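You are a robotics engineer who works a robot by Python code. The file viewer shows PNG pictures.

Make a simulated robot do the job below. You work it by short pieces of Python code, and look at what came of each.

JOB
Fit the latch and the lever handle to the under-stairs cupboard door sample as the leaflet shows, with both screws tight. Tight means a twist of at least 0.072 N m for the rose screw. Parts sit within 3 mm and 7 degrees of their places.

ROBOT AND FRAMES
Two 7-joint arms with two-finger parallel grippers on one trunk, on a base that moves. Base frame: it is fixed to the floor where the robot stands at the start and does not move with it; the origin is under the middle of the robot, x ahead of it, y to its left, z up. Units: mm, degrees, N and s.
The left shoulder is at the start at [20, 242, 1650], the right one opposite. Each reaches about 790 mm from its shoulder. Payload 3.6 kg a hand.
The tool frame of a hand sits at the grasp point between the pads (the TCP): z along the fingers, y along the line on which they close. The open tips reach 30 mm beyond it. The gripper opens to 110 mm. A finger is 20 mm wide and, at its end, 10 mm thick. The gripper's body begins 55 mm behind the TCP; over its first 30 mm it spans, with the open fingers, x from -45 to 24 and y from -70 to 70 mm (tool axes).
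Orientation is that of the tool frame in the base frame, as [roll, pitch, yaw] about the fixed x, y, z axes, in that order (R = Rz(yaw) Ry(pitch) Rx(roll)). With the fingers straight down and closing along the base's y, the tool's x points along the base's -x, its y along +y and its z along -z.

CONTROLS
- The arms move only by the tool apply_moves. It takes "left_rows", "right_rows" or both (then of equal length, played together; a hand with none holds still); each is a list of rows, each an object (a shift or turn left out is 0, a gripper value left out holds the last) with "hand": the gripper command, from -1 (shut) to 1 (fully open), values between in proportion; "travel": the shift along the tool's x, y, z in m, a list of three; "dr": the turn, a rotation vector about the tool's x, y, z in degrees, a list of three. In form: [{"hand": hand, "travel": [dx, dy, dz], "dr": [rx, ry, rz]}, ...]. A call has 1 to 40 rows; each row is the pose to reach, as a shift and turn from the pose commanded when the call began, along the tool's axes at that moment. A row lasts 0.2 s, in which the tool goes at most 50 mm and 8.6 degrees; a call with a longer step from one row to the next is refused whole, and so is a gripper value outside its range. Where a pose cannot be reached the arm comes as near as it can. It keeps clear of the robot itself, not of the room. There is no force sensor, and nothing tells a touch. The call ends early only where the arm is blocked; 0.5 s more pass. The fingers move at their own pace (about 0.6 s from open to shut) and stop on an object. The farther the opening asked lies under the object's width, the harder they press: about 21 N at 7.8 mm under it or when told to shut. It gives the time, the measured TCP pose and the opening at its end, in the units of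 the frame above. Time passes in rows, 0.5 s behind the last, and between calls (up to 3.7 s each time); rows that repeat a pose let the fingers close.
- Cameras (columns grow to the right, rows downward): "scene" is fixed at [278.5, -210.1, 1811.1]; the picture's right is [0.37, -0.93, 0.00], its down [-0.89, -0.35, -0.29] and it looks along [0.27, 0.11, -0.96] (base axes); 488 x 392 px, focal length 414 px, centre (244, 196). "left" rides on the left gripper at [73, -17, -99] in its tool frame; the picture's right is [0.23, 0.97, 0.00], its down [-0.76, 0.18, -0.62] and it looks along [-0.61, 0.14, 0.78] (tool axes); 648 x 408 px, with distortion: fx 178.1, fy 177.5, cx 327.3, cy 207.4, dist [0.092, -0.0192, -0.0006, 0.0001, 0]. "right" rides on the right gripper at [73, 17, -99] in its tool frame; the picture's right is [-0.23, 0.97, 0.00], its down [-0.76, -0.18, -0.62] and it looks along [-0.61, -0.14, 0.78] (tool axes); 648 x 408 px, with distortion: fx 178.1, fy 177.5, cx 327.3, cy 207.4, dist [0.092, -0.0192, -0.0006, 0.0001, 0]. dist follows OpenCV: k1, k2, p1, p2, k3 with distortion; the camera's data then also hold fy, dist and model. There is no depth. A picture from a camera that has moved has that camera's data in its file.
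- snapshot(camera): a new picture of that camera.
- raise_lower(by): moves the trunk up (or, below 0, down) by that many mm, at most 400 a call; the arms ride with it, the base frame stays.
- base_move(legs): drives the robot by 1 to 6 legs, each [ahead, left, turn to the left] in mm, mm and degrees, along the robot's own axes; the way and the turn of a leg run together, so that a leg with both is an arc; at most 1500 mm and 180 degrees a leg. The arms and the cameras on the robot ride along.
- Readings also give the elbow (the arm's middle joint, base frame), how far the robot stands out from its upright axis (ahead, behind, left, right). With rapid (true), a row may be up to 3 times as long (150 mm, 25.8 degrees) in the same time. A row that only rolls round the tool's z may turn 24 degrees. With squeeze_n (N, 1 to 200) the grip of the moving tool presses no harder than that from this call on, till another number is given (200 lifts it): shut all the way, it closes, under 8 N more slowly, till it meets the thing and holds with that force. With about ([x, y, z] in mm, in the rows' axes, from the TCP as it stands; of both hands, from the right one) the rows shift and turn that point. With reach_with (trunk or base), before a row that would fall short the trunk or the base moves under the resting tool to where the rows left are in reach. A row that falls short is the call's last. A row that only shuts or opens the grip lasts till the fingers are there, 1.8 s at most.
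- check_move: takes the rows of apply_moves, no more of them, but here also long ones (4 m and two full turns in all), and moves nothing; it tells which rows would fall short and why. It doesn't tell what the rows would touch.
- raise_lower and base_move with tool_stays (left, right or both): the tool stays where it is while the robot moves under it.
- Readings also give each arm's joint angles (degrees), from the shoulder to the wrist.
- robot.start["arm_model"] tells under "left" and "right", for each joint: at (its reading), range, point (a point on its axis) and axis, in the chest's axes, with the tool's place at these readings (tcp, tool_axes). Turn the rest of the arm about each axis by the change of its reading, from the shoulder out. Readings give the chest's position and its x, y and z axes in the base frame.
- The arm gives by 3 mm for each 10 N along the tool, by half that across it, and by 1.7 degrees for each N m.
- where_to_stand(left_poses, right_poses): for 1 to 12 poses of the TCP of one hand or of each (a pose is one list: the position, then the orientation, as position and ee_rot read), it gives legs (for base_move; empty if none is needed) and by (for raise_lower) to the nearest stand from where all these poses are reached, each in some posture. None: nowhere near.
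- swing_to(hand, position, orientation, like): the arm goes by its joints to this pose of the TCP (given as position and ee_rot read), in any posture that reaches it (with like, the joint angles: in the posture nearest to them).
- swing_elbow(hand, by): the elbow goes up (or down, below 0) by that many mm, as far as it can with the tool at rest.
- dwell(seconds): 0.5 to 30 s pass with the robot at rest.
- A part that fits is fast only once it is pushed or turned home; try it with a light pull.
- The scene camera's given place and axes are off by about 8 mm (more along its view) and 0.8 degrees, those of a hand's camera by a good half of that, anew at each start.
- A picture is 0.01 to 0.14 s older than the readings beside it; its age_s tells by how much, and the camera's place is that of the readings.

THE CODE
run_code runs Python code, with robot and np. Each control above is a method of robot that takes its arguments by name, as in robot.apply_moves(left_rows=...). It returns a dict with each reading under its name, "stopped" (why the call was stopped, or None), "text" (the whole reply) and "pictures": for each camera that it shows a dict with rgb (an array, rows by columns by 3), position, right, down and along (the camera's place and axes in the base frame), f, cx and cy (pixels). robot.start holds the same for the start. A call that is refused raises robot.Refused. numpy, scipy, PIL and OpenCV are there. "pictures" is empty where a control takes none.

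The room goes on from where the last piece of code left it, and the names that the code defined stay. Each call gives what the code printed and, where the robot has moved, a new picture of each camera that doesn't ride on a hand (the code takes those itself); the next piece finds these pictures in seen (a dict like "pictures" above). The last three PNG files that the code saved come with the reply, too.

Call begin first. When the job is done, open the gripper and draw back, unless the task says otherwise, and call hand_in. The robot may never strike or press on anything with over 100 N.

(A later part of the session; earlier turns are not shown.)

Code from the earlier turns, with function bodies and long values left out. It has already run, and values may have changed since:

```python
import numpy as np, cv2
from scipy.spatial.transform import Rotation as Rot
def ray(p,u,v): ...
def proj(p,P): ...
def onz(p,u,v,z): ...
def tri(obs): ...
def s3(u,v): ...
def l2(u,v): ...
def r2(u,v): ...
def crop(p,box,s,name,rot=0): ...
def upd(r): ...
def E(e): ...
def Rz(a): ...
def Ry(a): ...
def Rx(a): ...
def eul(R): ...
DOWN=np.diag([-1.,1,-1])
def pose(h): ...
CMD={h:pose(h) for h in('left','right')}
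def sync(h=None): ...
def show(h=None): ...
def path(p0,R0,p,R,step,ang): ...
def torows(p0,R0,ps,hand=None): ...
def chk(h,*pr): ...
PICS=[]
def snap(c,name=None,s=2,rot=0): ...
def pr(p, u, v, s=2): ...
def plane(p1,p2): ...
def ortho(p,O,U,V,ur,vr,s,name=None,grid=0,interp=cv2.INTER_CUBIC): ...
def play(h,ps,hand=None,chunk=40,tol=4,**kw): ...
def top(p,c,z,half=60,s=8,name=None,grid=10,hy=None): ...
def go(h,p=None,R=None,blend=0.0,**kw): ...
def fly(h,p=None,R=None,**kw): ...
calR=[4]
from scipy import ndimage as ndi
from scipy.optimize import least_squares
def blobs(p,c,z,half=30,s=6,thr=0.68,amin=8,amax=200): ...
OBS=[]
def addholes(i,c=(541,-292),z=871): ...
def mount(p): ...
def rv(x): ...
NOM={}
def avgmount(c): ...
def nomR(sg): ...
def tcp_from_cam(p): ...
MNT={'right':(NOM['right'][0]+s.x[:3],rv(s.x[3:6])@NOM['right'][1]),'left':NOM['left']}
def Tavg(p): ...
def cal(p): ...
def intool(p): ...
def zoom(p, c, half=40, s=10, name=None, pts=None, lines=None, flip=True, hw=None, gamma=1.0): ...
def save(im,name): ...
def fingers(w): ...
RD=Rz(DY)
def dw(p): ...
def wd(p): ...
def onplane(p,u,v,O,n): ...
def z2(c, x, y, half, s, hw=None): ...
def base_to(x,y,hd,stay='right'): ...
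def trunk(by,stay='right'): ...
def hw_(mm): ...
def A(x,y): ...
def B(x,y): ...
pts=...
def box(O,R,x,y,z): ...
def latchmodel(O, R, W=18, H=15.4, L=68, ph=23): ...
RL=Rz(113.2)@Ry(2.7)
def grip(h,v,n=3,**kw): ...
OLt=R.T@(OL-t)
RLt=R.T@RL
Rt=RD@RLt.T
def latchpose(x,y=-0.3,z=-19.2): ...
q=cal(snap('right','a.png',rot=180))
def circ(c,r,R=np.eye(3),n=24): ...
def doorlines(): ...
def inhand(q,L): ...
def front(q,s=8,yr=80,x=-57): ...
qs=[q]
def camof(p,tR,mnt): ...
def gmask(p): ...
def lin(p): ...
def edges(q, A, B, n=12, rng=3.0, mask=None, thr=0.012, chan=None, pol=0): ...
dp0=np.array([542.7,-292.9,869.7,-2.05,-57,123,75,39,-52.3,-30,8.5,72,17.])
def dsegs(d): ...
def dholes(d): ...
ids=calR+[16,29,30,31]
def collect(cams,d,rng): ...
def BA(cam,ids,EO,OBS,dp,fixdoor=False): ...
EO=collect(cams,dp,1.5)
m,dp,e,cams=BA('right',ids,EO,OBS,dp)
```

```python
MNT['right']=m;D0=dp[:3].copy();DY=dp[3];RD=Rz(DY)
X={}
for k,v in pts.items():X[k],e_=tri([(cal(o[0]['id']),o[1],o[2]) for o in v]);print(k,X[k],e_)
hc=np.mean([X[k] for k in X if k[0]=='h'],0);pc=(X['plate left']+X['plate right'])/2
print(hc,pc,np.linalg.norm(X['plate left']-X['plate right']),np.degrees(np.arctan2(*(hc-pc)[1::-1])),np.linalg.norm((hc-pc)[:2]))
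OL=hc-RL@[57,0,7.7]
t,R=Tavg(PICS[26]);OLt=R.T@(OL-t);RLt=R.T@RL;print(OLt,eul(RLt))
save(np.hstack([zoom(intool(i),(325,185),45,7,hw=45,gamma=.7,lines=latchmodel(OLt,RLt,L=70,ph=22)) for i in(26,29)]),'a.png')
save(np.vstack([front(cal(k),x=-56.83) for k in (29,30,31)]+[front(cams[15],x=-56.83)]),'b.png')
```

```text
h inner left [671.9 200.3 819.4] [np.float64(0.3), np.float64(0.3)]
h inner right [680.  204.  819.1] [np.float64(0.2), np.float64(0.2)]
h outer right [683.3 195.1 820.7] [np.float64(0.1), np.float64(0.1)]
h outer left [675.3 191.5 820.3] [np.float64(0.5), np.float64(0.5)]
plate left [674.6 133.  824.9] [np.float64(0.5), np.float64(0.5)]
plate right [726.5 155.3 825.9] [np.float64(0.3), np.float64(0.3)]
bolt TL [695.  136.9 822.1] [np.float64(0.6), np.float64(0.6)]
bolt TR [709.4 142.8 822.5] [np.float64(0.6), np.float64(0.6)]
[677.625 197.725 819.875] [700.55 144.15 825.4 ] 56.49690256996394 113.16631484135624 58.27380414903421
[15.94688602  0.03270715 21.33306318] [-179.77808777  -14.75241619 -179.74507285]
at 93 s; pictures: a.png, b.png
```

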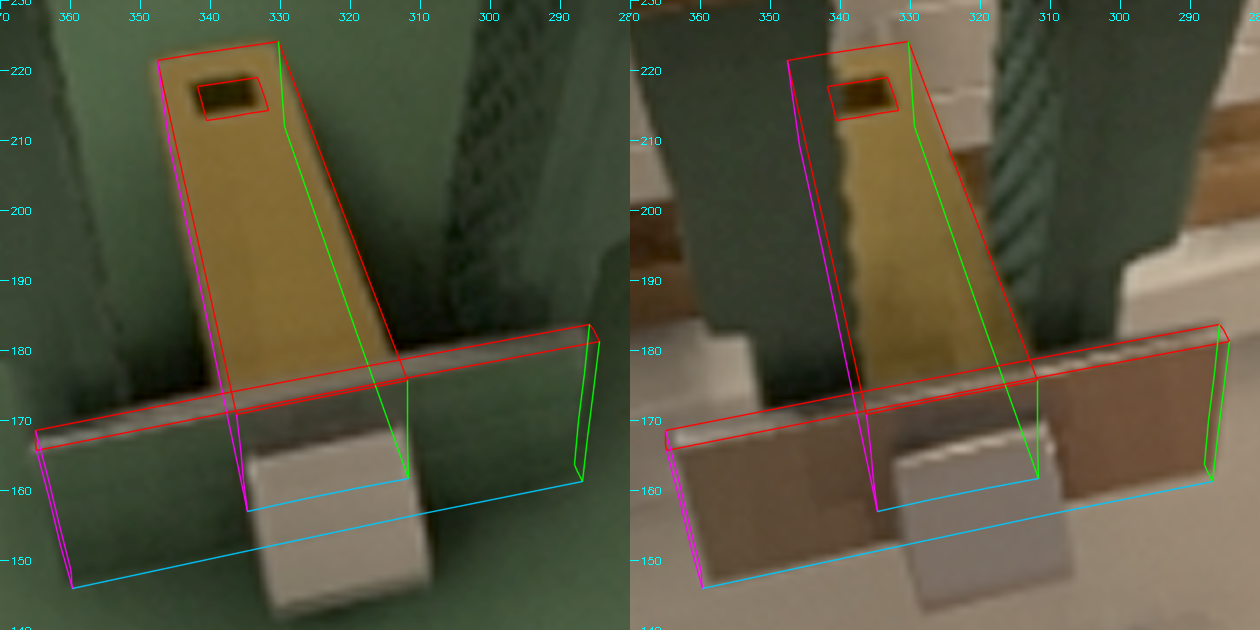

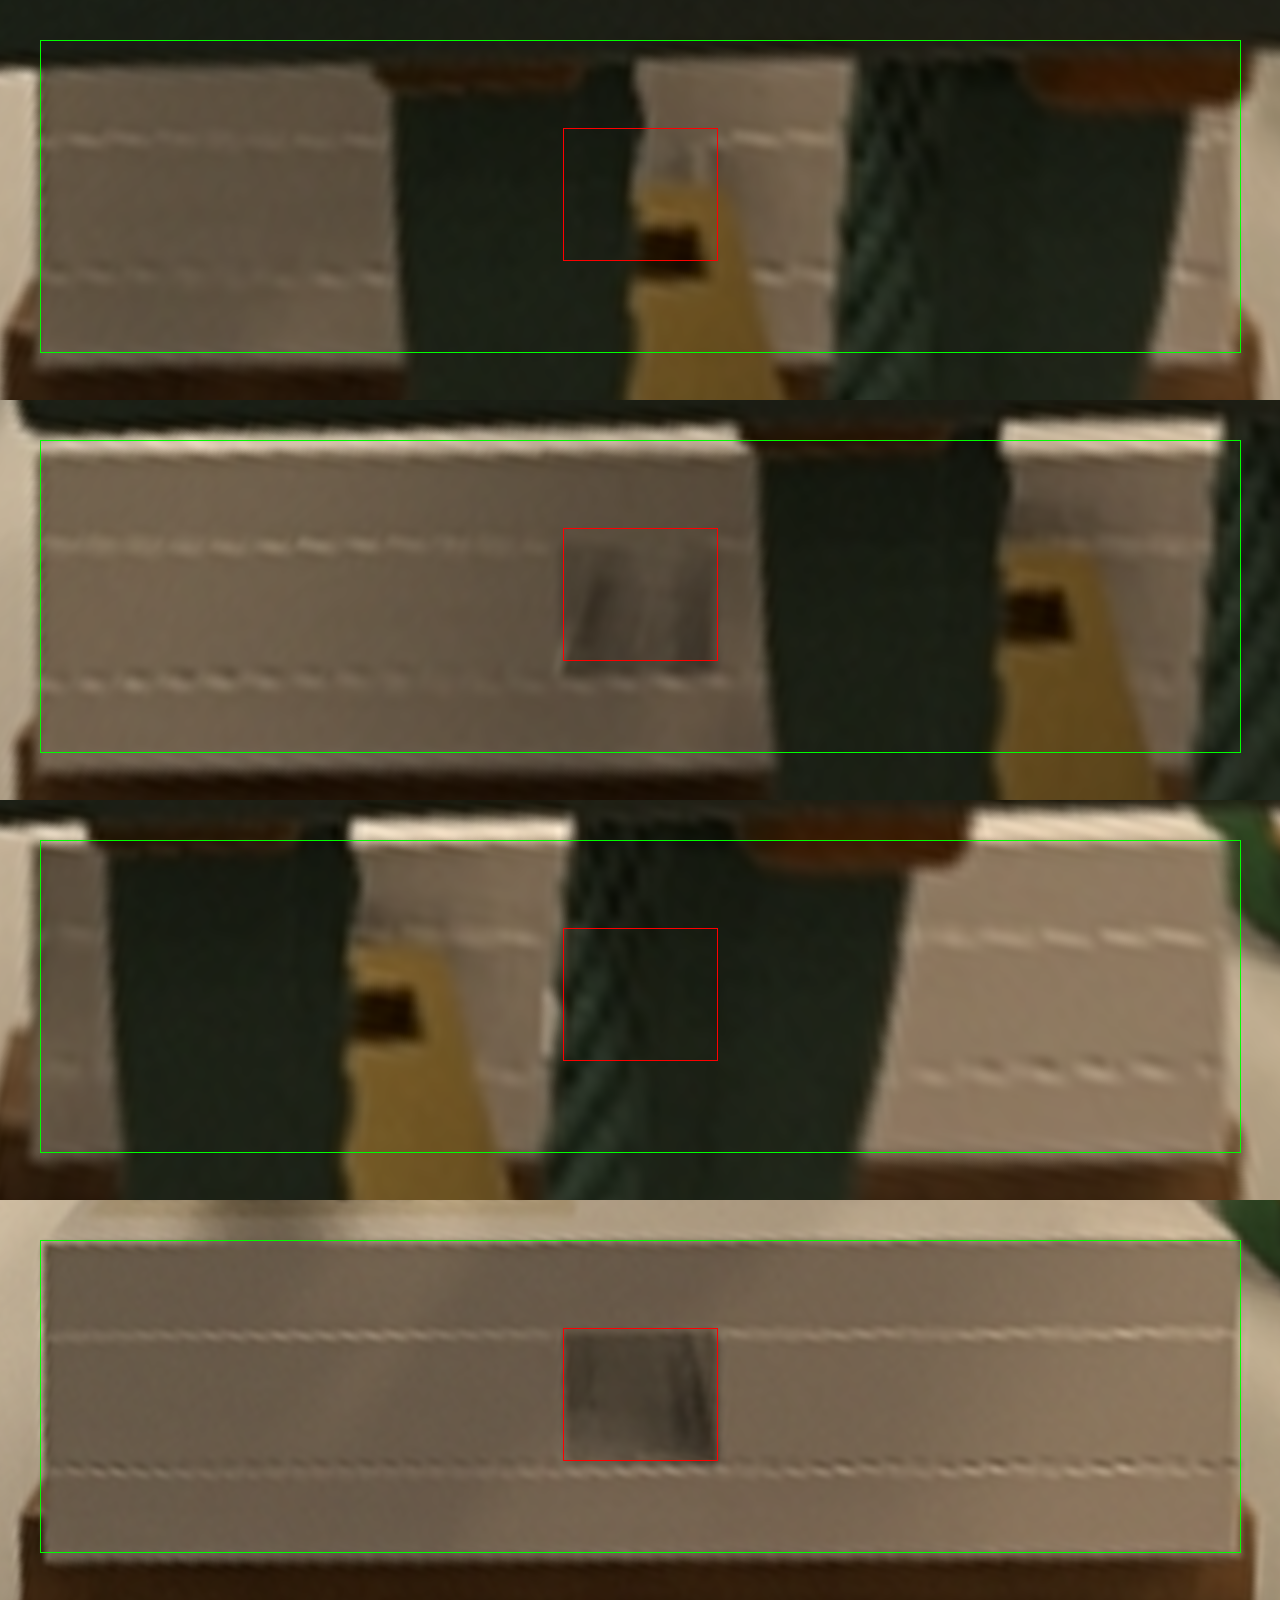

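```python
Rt=RD@RLt.T
fly('right',latchpose(-137,0.7,-21),Rt,step=15)
go('right',latchpose(-129,0.7,-21),step=4)
q=cal(snap('right'));i1=zoom(q,(335,220),22,14,hw=30,gamma=.8)
print('latch in door frame',wd(q['tcp'][0]+q['tcp'][1]@OLt).round(1))
go('right',latchpose(-123,0.7,-21),step=2)
q=cal(snap('right'));i2=zoom(q,(335,220),22,14,hw=30,gamma=.8)
print('latch in door frame',wd(q['tcp'][0]+q['tcp'][1]@OLt).round(1))
save(np.vstack([i1,i2]),'a.png')
```

```text
right at [ 415.2 -287.8  873.9] err [-0.6 -0.9  0.6] rot err [ 0.2 -0.1  0.1] open 17.5 q [20.9, 48.7, -48.6, 114.8, 60.4, -93.8, 81.2]
right at [ 424.4 -288.5  873.2] err [ 0.6 -1.3 -0.1] rot err [ 0.2 -0.1  0.1] open 17.5 q [22.0, 47.9, -48.5, 113.3, 61.0, -93.8, 80.2]
pic 32 right
latch in door frame [-128.3   -0.9  -21.3]
right at [ 429.6 -287.9  872.5] err [-0.1 -0.5 -0.8] rot err [0.1 0.  0.1] open 17.5 q [22.8, 47.2, -48.4, 112.0, 61.4, -93.9, 79.5]
pic 33 right
latch in door frame [-122.1   -0.2  -21.3]
at 95 s; pictures: scene, a.png
```

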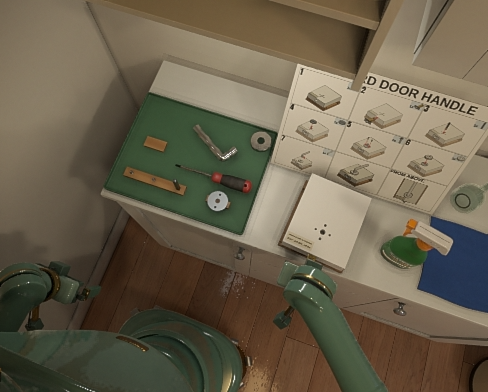

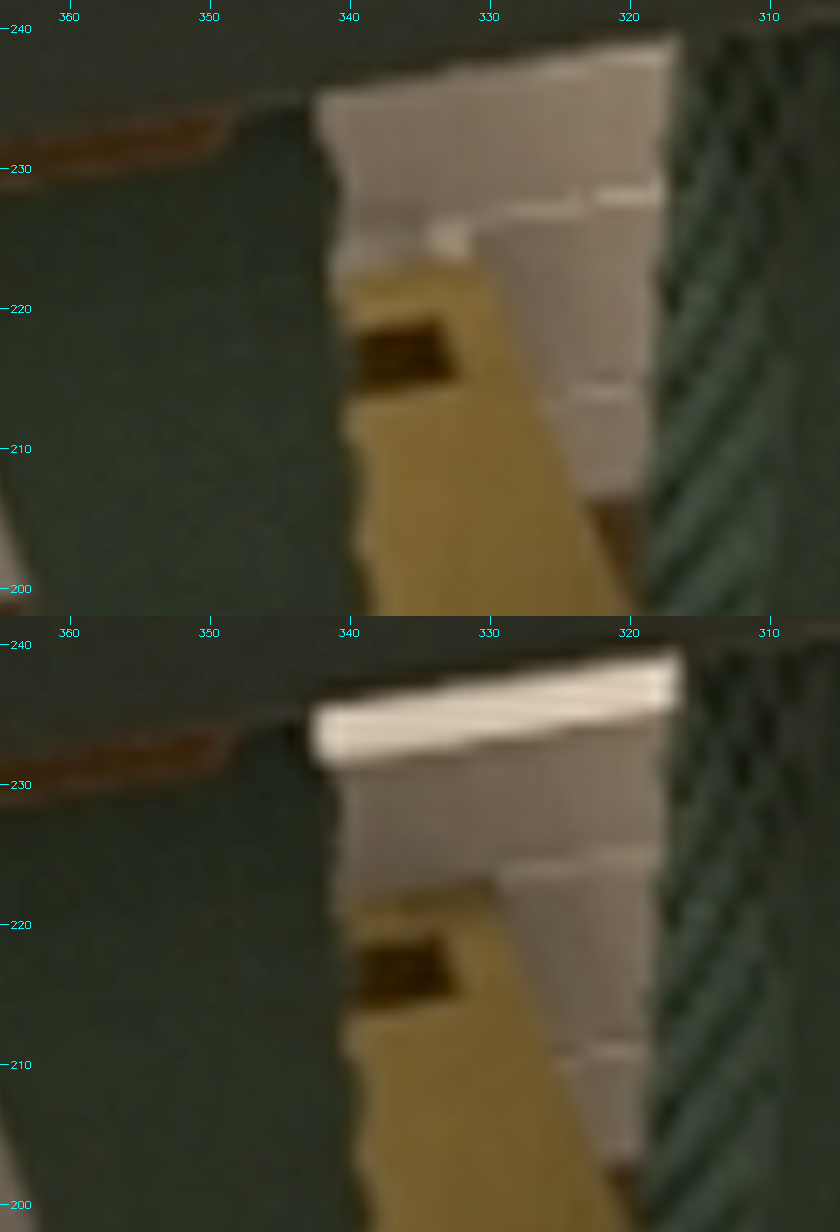

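```python
def lat():
    q=cal(snap('right'));print('latch in door frame',wd(q['tcp'][0]+q['tcp'][1]@OLt).round(1));return q
go('right',latchpose(-110,0.9,-20.8),step=3);q=lat();i1=zoom(q,(335,200),45,7,hw=80,gamma=.8,lines=doorlines())
if abs(wd(q['tcp'][0]+q['tcp'][1]@OLt)[0]+110)<2:
    go('right',latchpose(-89,0.9,-20.6),step=3);q=lat()
i2=zoom(q,(335,200),45,7,hw=80,gamma=.8,lines=doorlines())
save(np.vstack([i1,i2]),'a.png')
```

```text
right at [ 443.1 -288.5  873. ] err [ 0.4 -0.8 -0.5] rot err [0.1 0.  0.1] open 17.5 q [24.5, 45.9, -48.3, 109.6, 62.2, -94.2, 78.3]
pic 34 right
latch in door frame [-109.4   -0.   -21.8]
right at [ 463.4 -291.1  875.1] err [-0.3 -2.5  1.4] rot err [0.1 0.  0.1] open 17.5 q [27.1, 43.9, -48.1, 105.4, 63.4, -94.0, 75.6]
pic 35 right
latch in door frame [-88.5  -0.3 -20.2]
at 99 s; pictures: scene, a.png
```

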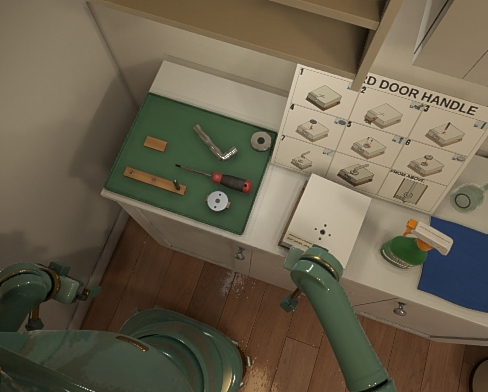

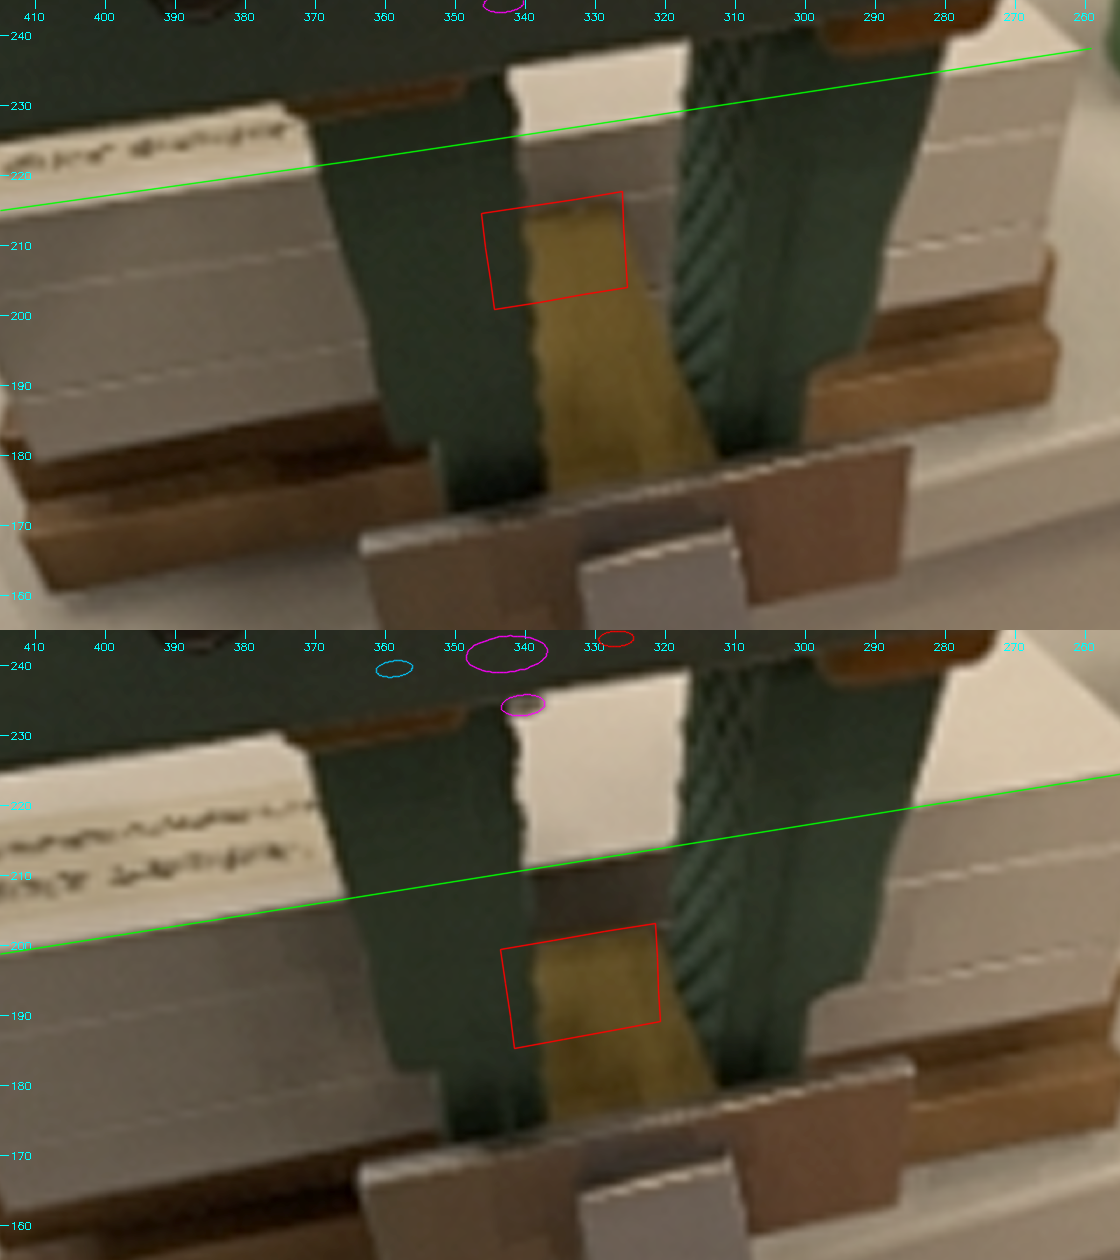

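```python
grip('right',hw_(28),n=3)
def pushpose(x,z=-20.5):return dw([x,0.7,z])-Rt@np.array([-10,0,29.5])
go('right',CMD['right'][0]+[0,0,32],step=10)
go('right',pushpose(-99,12),step=15)
q=cal(snap('right'));i1=zoom(q,(330,185),55,6,hw=90,gamma=.8,lines=doorlines()+latchmodel(dw([-88.5,0,-20]),RD,L=31,ph=22)[4:8])
go('right',pushpose(-99),step=8)
q=cal(snap('right'));i2=zoom(q,(330,185),55,6,hw=90,gamma=.8,lines=doorlines()+latchmodel(dw([-88.5,0,-20]),RD,L=31,ph=22)[4:8])
save(np.vstack([i1,i2]),'a.png')
```

```text
opening 28.3
right at [ 464.5 -288.9  907. ] err [ 0.8 -0.3  1.3] rot err [0.1 0.  0.1] open 28.3 q [29.2, 45.7, -47.1, 109.8, 68.6, -99.6, 79.2]
right at [ 426.8 -287.9  909.2] err [ 0.2 -0.5  1.6] rot err [0.1 0.  0.1] open 28.3 q [25.0, 49.6, -47.4, 117.7, 67.4, -100.2, 84.0]
pic 36 right
right at [ 426.4 -287.1  876.6] err [-0.2  0.3  1.5] rot err [0.1 0.1 0.1] open 28.3 q [22.7, 47.6, -48.5, 112.9, 61.7, -94.3, 80.1]
pic 37 right
at 103 s; pictures: scene, a.png
```

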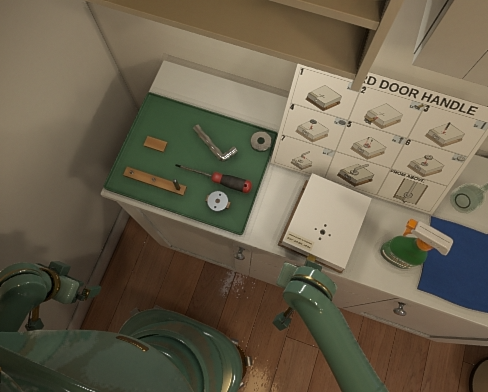

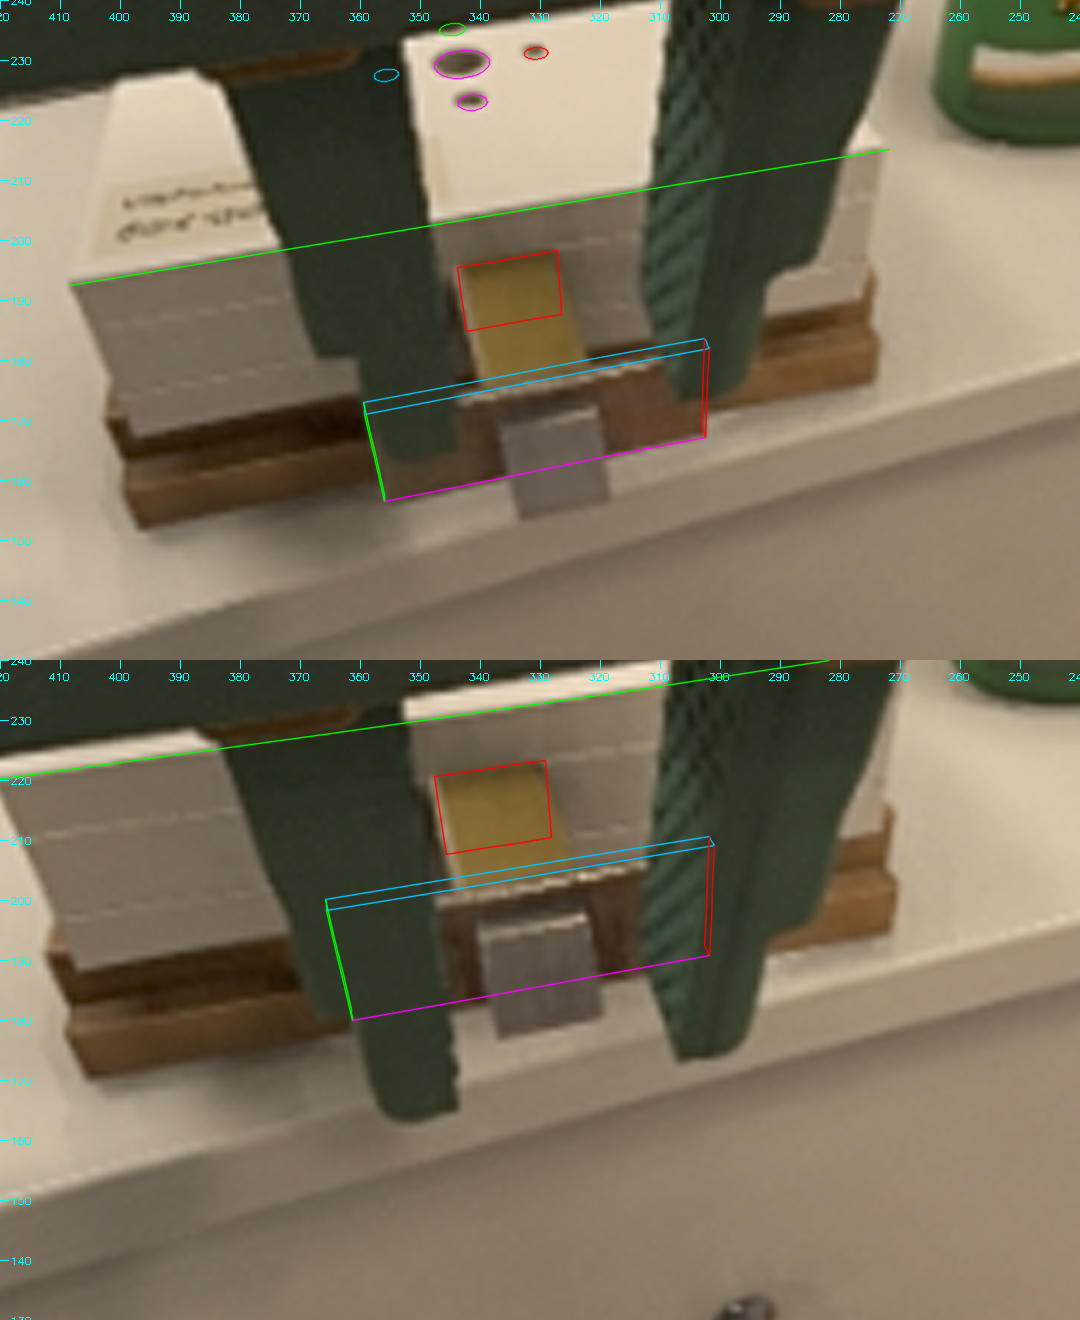

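```python
def pp():
    q=cal(snap('right'));print('push point',wd(q['tcp'][0]+q['tcp'][1]@np.array([-10,0,29.5])).round(1));return q
go('right',pushpose(-66,-21.5),step=4);q=pp()
go('right',pushpose(-61,-21.5),step=1.5);q=pp()
i1=zoom(q,(330,195),55,6,hw=90,gamma=.8,lines=doorlines()+latchmodel(dw([-56.8,0,-20]),RD,L=1,ph=22)[4:8])
go('right',pushpose(-57.5,-21.5),step=1);q=pp()
i2=zoom(q,(330,195),55,6,hw=90,gamma=.8,lines=doorlines()+latchmodel(dw([-56.8,0,-20]),RD,L=1,ph=22)[4:8])
save(np.vstack([i1,i2]),'a.png')
```

```text
right at [ 459.7 -289.2  874.5] err [ 0.1 -0.5  0.4] rot err [0.1 0.1 0.1] open 28.3 q [26.7, 44.3, -48.2, 106.1, 63.3, -93.9, 76.0]
pic 38 right
push point [-65.5   0.3 -21.6]
right at [ 465.5 -288.8  873.8] err [ 1.   0.1 -0.3] rot err [0.1 0.1 0.1] open 28.3 q [27.4, 43.8, -48.2, 105.0, 63.5, -93.9, 75.3]
pic 39 right
push point [-59.8   0.2 -21.7]
right at [ 465.9 -289.   873.8] err [-2.1  0.  -0.3] rot err [ 0.   0.5 -0. ] open 28.4 q [27.7, 43.6, -48.2, 104.5, 64.0, -94.1, 75.2]
pic 40 right
push point [-59.8  -0.1 -21.9]
at 107 s; pictures: scene, a.png
```

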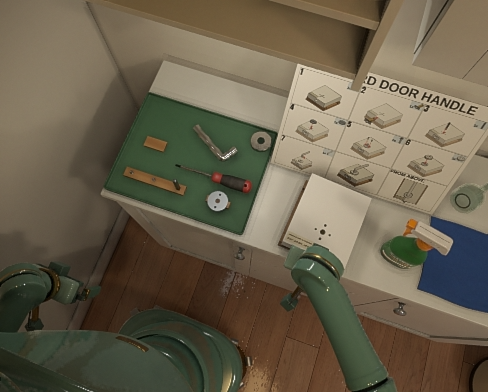

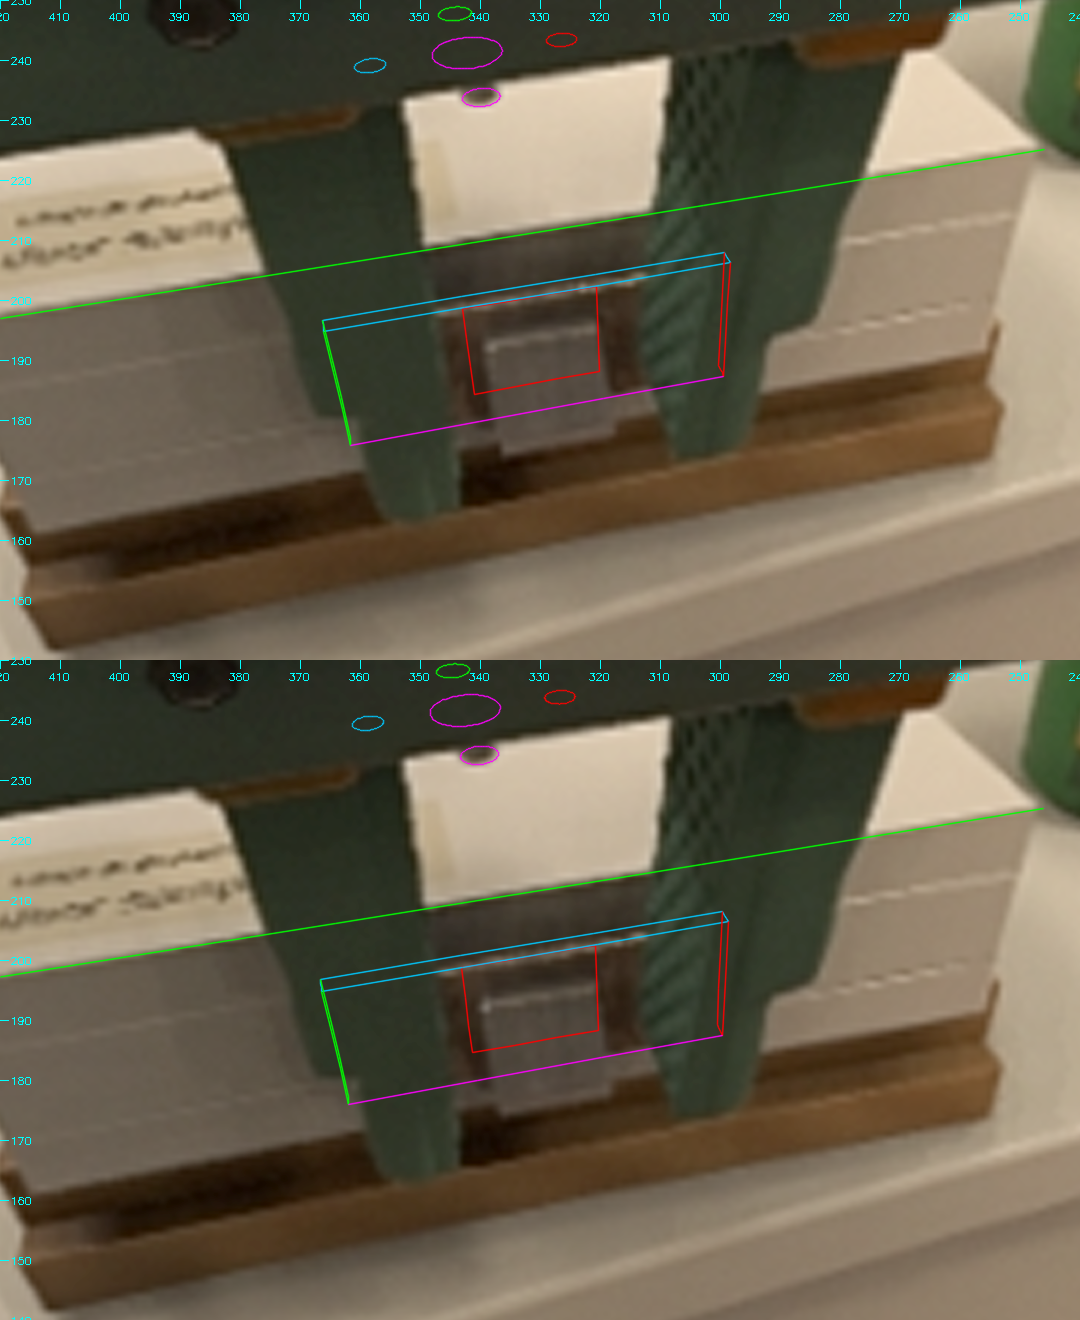

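```python
go('right',pushpose(-56,-21.5),step=1,tol=7);q=pp()
go('right',pushpose(-85,-21.5),step=8)
go('right',pushpose(-85,50),step=20,hand=hw_(70))
Rv=RD@Ry(8)@DOWN
camoff=Rv@MNT['right'][0]
fly('right',dw([-57,0,150])-camoff,Rv)
q=cal(snap('right'));top(q,dw([-40,0,0]),D0[2]-9,50,10,'a.png')
fly('right',dw([0,0,150])-camoff,Rv)
q=cal(snap('right'));zoom(q,proj(q,D0)[0],30,16,'b.png',gamma=.6,lines=doorlines()+latchmodel(dw([-56.8,0,-20]),RD,L=70,ph=22)[8:]);
```

```text
right at [ 466.5 -289.4  873.8] err [-3.  -0.3 -0.3] rot err [0.1 0.5 0. ] open 28.2 q [27.9, 43.4, -48.2, 104.2, 64.3, -94.3, 75.2]
pic 41 right
push point [-58.3   0.5 -21.8]
right at [ 441.3 -287.9  874.2] err [0.7 0.  0.1] rot err [-0.   0.1  0.1] open 28.2 q [24.3, 46.1, -48.3, 109.9, 62.2, -94.0, 78.3]
right at [ 441.2 -288.2  946.1] err [ 0.6 -0.3  0.5] rot err [-0.   0.1  0.1] open 69.7 q [30.1, 50.0, -46.3, 119.4, 75.2, -106.8, 86.9]
right at [ 544.  -307.2  909.8] err [0.6 0.8 0.5] rot err [0.1 0.4 0.1] open 69.7 q [50.9, 30.3, -49.6, 68.4, 95.4, -118.8, 67.5]
pic 42 right
right at [ 599.5 -309.2  909.6] err [-0.9  1.   0.3] rot err [-0.   0.   0.1] open 69.7 q [60.4, 19.3, -49.0, 42.0, 87.4, -111.5, 51.6]
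pic 43 right
at 113 s; pictures: scene, a.png, b.png
```

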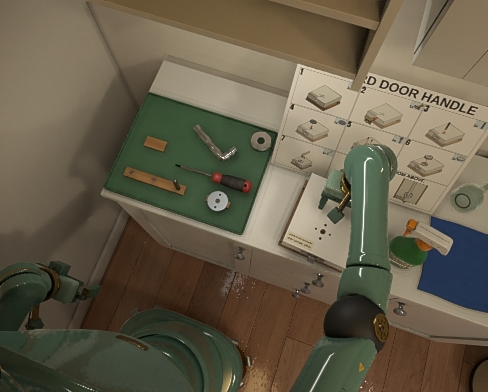

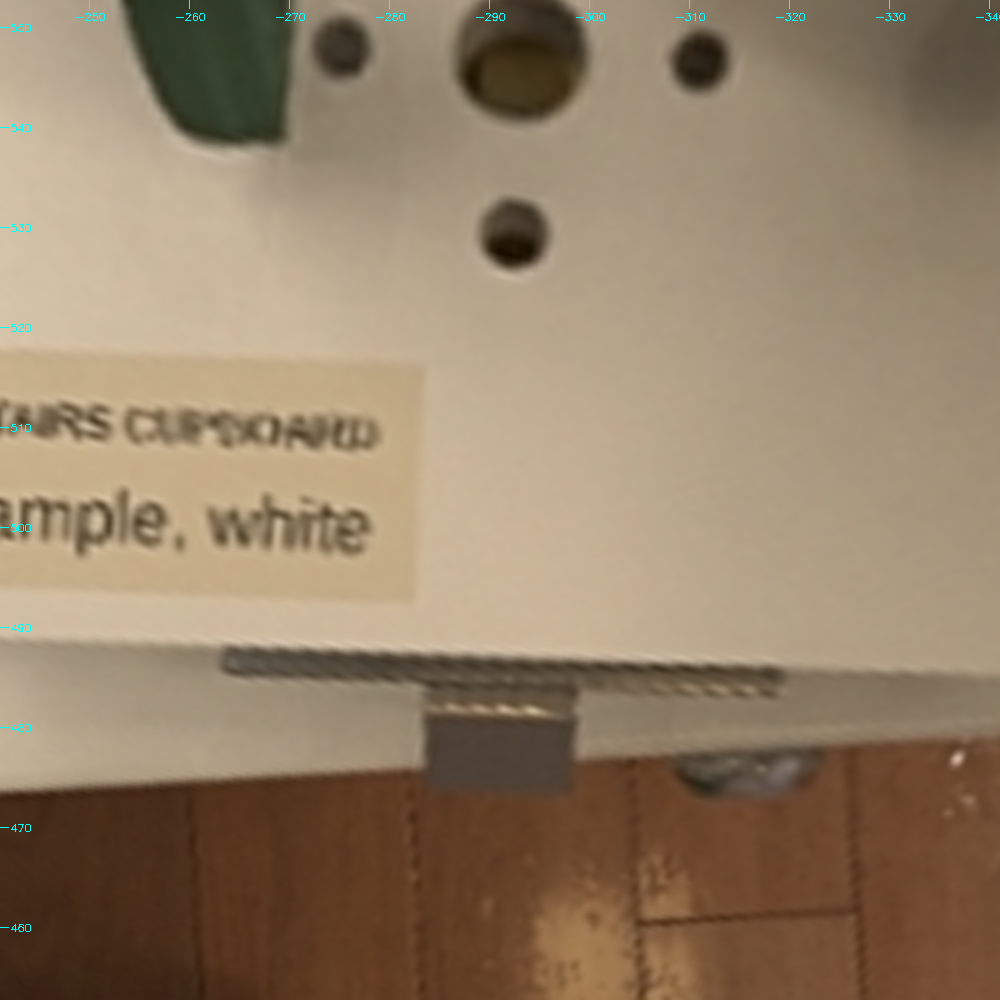

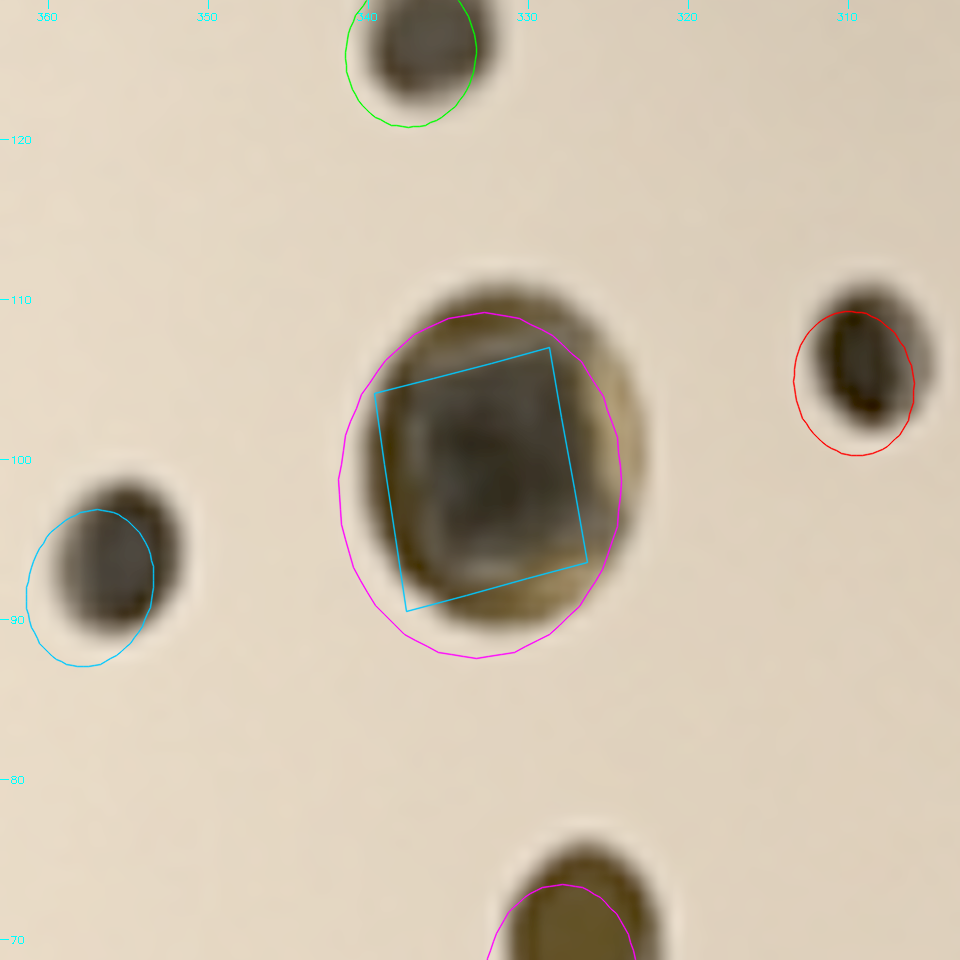

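```python
fly('right',[540,-250,970],Ry(-10)@DOWN)
base_to(95,0,5)
fly('right',[530,-50,960],Rz(45)@Ry(-10)@DOWN)
fly('right',[525,66,925],Rz(90)@Ry(-8)@DOWN)
p1=cal(snap('right'))
fly('right',[525,71,925],Rz(2)@Ry(-8)@DOWN)
p2=cal(snap('right'))
P=[530,71,845]
c1=proj(p1,P)[0];c2=proj(p2,P)[0]
zoom(p1,c1,40,12,'a.png',hw=40,gamma=.7);zoom(p2,c2,40,12,'b.png',hw=40,gamma=.7);
```

```text
right at [ 540.3 -251.6  969.5] err [ 0.3 -1.6 -0.5] rot err [-0.2 -0.1  0.1] open 69.7 q [47.3, 34.1, -48.7, 95.4, 84.8, -115.7, 80.6]
base None [92.0, 0.3, 4.9] [460.0, 295.0, 309.0, 554.0] chest [116.6, 2.9, 1298.7]
left [259.9, 256.1, 821.0] [179.8, 10.2, -175.2] open 110.0 q [-35.8, -1.5, 0.3, 129.1, 27.7, -95.0, 27.4] elb [-59.3, 222.7, 1037.3]
right [540.4, -251.9, 969.8] [-179.9, 10.1, -179.9] open 69.7 q [36.2, 52.3, -44.6, 113.7, 87.2, -110.7, 86.0] elb [304.9, -461.5, 1135.1]
right at [528.9 -49.2 959.6] err [-1.1  0.8 -0.4] rot err [-0.2  0.1  0.1] open 69.7 q [46.3, 24.3, -58.4, 104.1, 85.3, -117.7, 60.8]
right at [523.4  63.7 925.6] err [-1.6 -2.3  0.6] rot err [ 0.3  0.1 -0.2] open 69.7 q [49.9, 5.1, -63.5, 80.8, 82.5, -111.4, 12.8]
pic 44 right
right at [526.6  70.9 925.8] err [ 1.6 -0.1  0.8] rot err [ 0.1 -0.2  0. ] open 69.7 q [45.0, -1.4, -59.9, 80.6, 70.1, -122.7, 105.6]
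pic 45 right
at 123 s; pictures: scene, a.png, b.png
```

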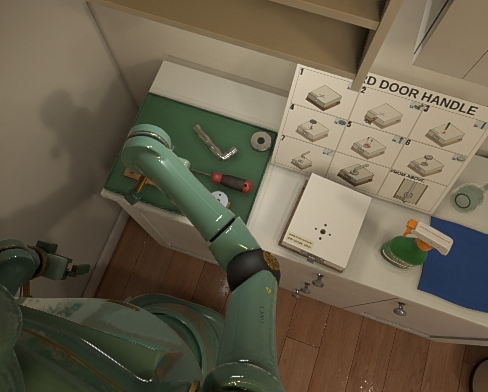

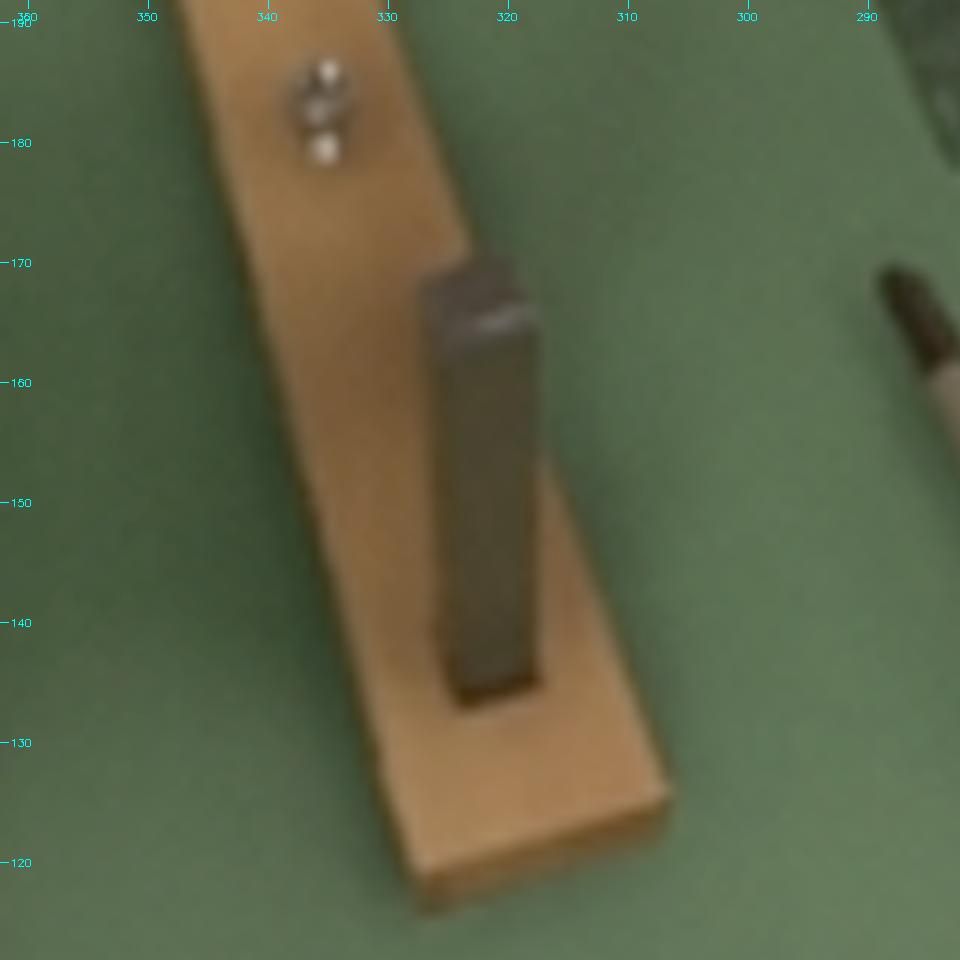

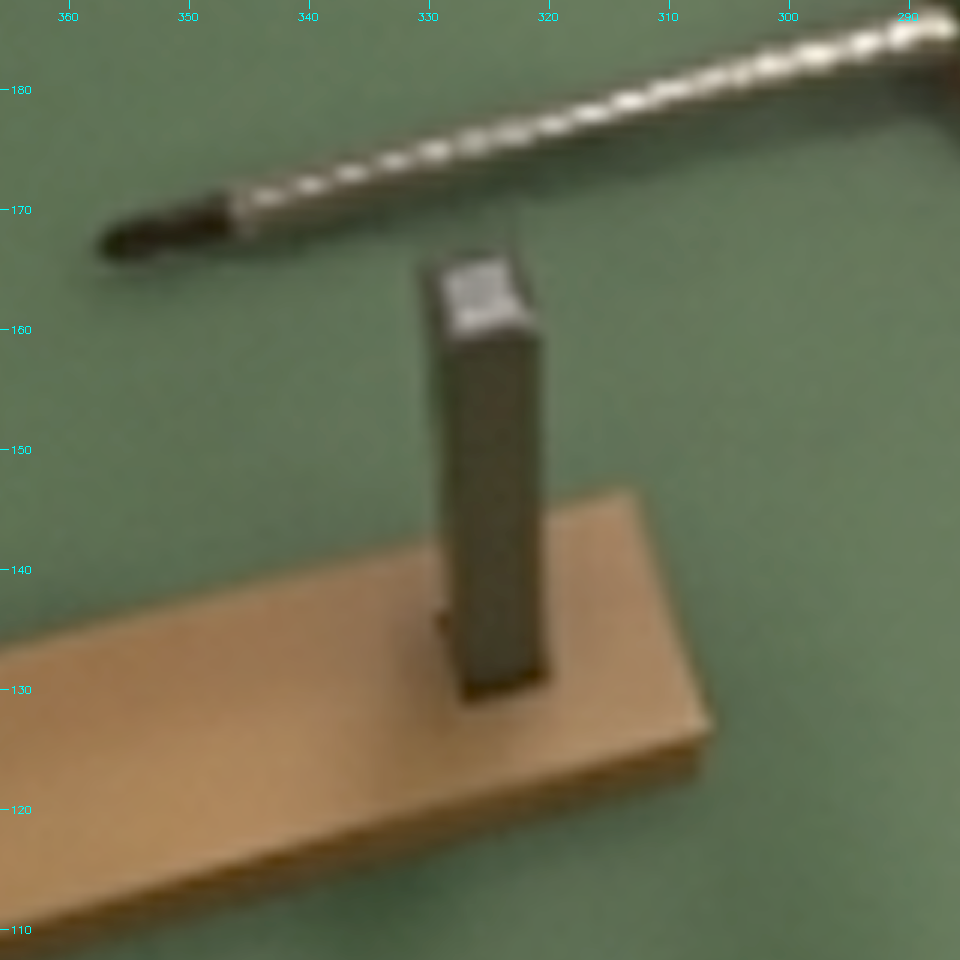

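```python
def A(x,y):return (p1,*z2(c1,x,y,40,12,40))
def B(x,y):return (p2,*z2(c2,x,y,40,12,40))
T,e_=tri([A(476,287),B(478,289)]);print('top',T,e_)
print('rack corners',tri([A(420,873),B(712,727)]),tri([A(672,792),B(633,490)]))
print('foot corner',tri([A(459,708),B(549,678)]))
print('driver tip',tri([A(887,266),B(100,247)]))
def spmodel(T,R,L=65,w=4):return box(T,R,(-w,w),(-w,w),(-L,-1))
save(np.hstack([zoom(p,c,30,12,hw=25,gamma=.7,lines=spmodel(T,Rz(2.5),L=T[2]-813)) for p,c in((p1,c1),(p2,c2))]),'a.png')
```

```text
top [529.9  70.5 874.1] [np.float64(0.2), np.float64(0.2)]
rack corners (array([519.3,  52.6, 814.2]), [np.float64(0.4), np.float64(0.4)]) (array([543. ,  54.2, 813.9]), [np.float64(0.4), np.float64(0.4)])
foot corner (array([526.2,  66.1, 814. ]), [np.float64(0.1), np.float64(0.1)])
driver tip (array([584.9, 105.4, 810. ]), [np.float64(0.0), np.float64(0.0)])
at 123 s; pictures: a.png
```

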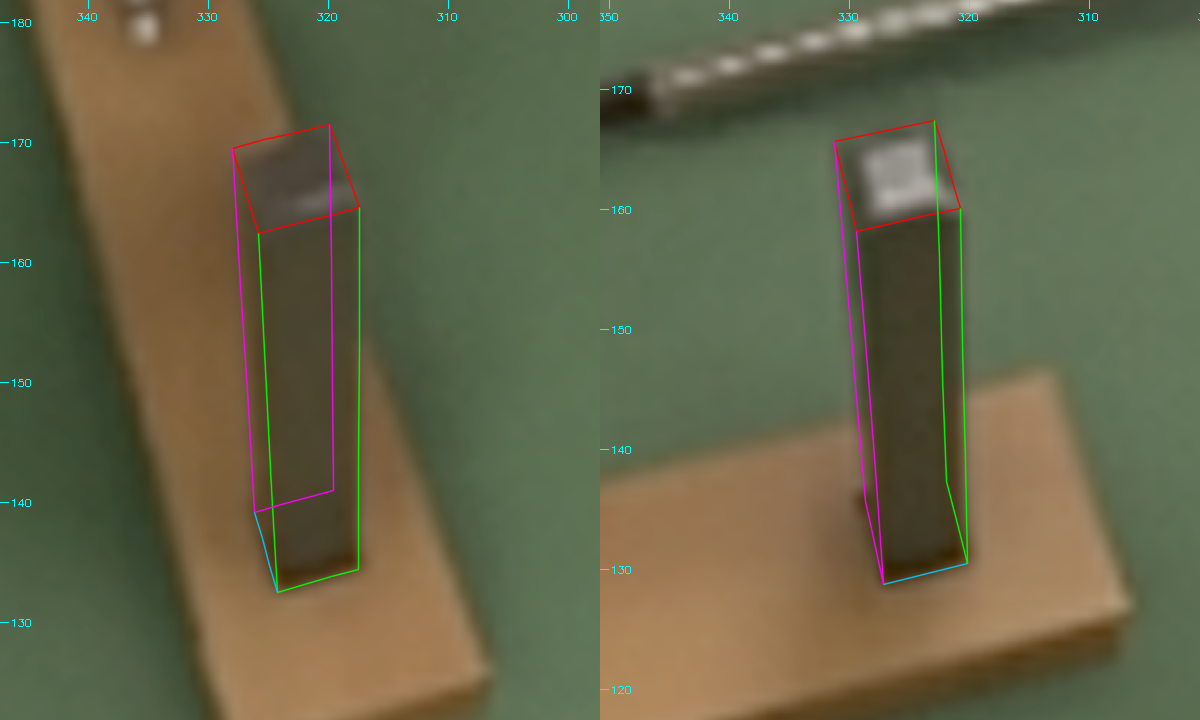

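```python
T=np.array([530.0,70.5,874.]);Rs=Rz(2.7)@Ry(-5)@DOWN
G=T+[0,0,-8]-21.5*Rs[:,2];print(G)
fly('right',G+[0,0,25],Rs,hand=hw_(30),step=10)
q=cal(snap('right'));i1=zoom(q,(325,170),45,8,hw=35,gamma=.7,lines=spmodel(T,Rz(2.5),L=60))
go('right',G,step=8)
q0=cal(snap('right'));i2=zoom(q0,(325,170),45,8,hw=35,gamma=.7,lines=spmodel(T,Rz(2.5),L=60))
save(np.hstack([i1,i2]),'a.png')
```

```text
[528.12823174  70.41172965 887.41818601]
right at [528.   72.2 912.3] err [-0.1  1.8 -0.1] rot err [-0.3 -0.2  0.1] open 29.7 q [45.4, -2.2, -59.4, 76.1, 71.0, -120.6, 101.8]
pic 46 right
right at [528.1  72.2 886.5] err [-0.   1.8 -0.9] rot err [-0.3 -0.3  0.1] open 29.7 q [44.4, -2.6, -60.8, 72.2, 66.7, -114.1, 97.5]
pic 47 right
at 125 s; pictures: scene, a.png
```

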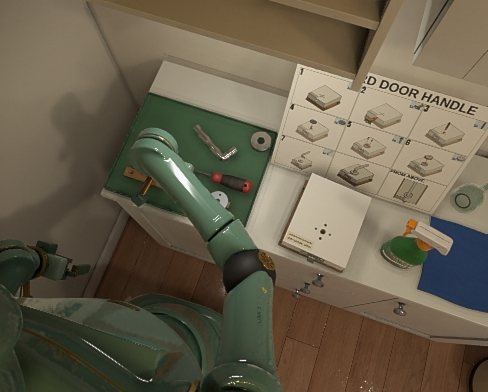

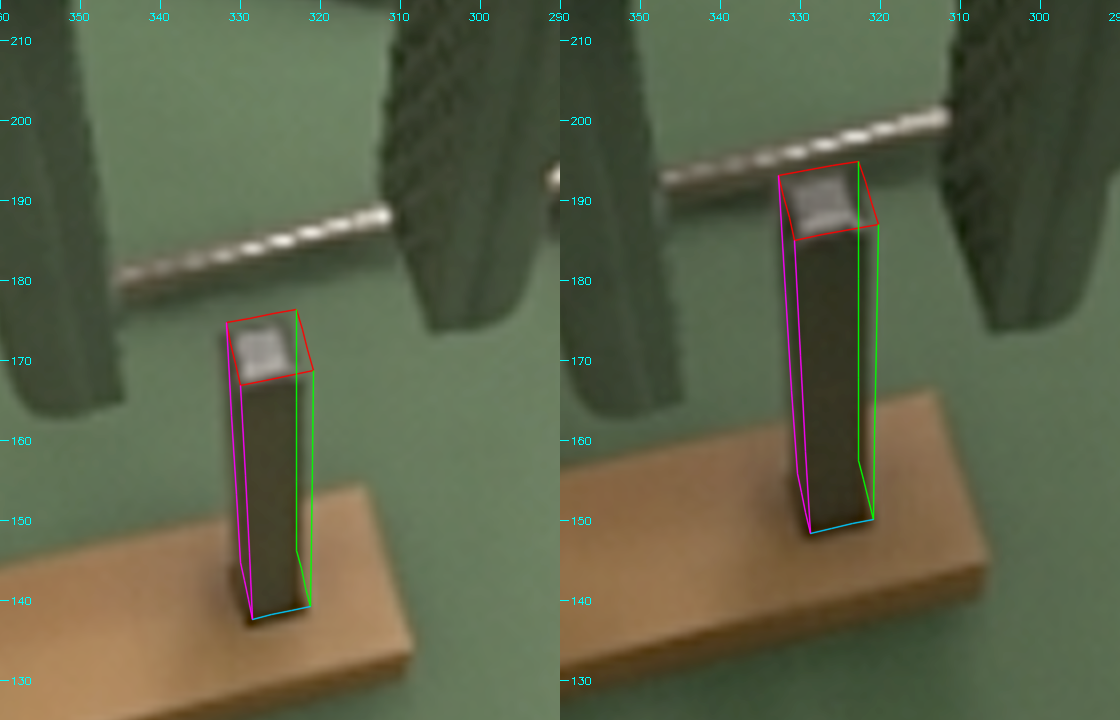

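```python
def nudge(h,d,frame='tool',**kw):
    p,R=CMD[h];d=np.array(d,float);kw.setdefault('step',3)
    return go(h,p+(R@d if frame=='tool' else d),**kw)
Tt=onz(intool(47),*z2((325,170),261,204,45,8,35),13.5);print(Tt)
nudge('right',[0,Tt[1],0])
q0=snap('right')
grip('right',-1,n=4)
q1=snap('right')
nudge('right',[0,0,20],'w',step=4)
nudge('right',[0,0,55],'w',step=15)
q2=snap('right')
Tt[1]=0;RSt=Rs.T@Rz(2.7)
save(np.hstack([zoom(intool(q['id']),(325,170),40,10,hw=22,gamma=.7,lines=spmodel(Tt,RSt,L=69)) for q in(q0,q1,q2)]),'a.png')
```

```text
[ 0.25453082 -0.53611348 13.5       ]
right at [529.4  69.5 887. ] err [ 1.2 -0.4 -0.4] rot err [-0.2 -0.3  0.1] open 29.7 q [44.4, -2.4, -60.7, 72.5, 66.8, -114.2, 97.6]
pic 48 right
opening 7.1
pic 49 right
right at [528.6  69.8 906.7] err [ 0.4 -0.1 -0.7] rot err [-0.2 -0.3 -0. ] open 7.1 q [45.0, -2.2, -59.4, 75.6, 69.9, -119.5, 100.8]
right at [527.6  68.7 962.5] err [-0.6 -1.2  0.1] rot err [-0.2 -0.3  0.1] open 7.1 q [47.7, -2.4, -56.5, 82.5, 80.9, -133.9, 111.4]
pic 50 right
at 129 s; pictures: scene, a.png
```

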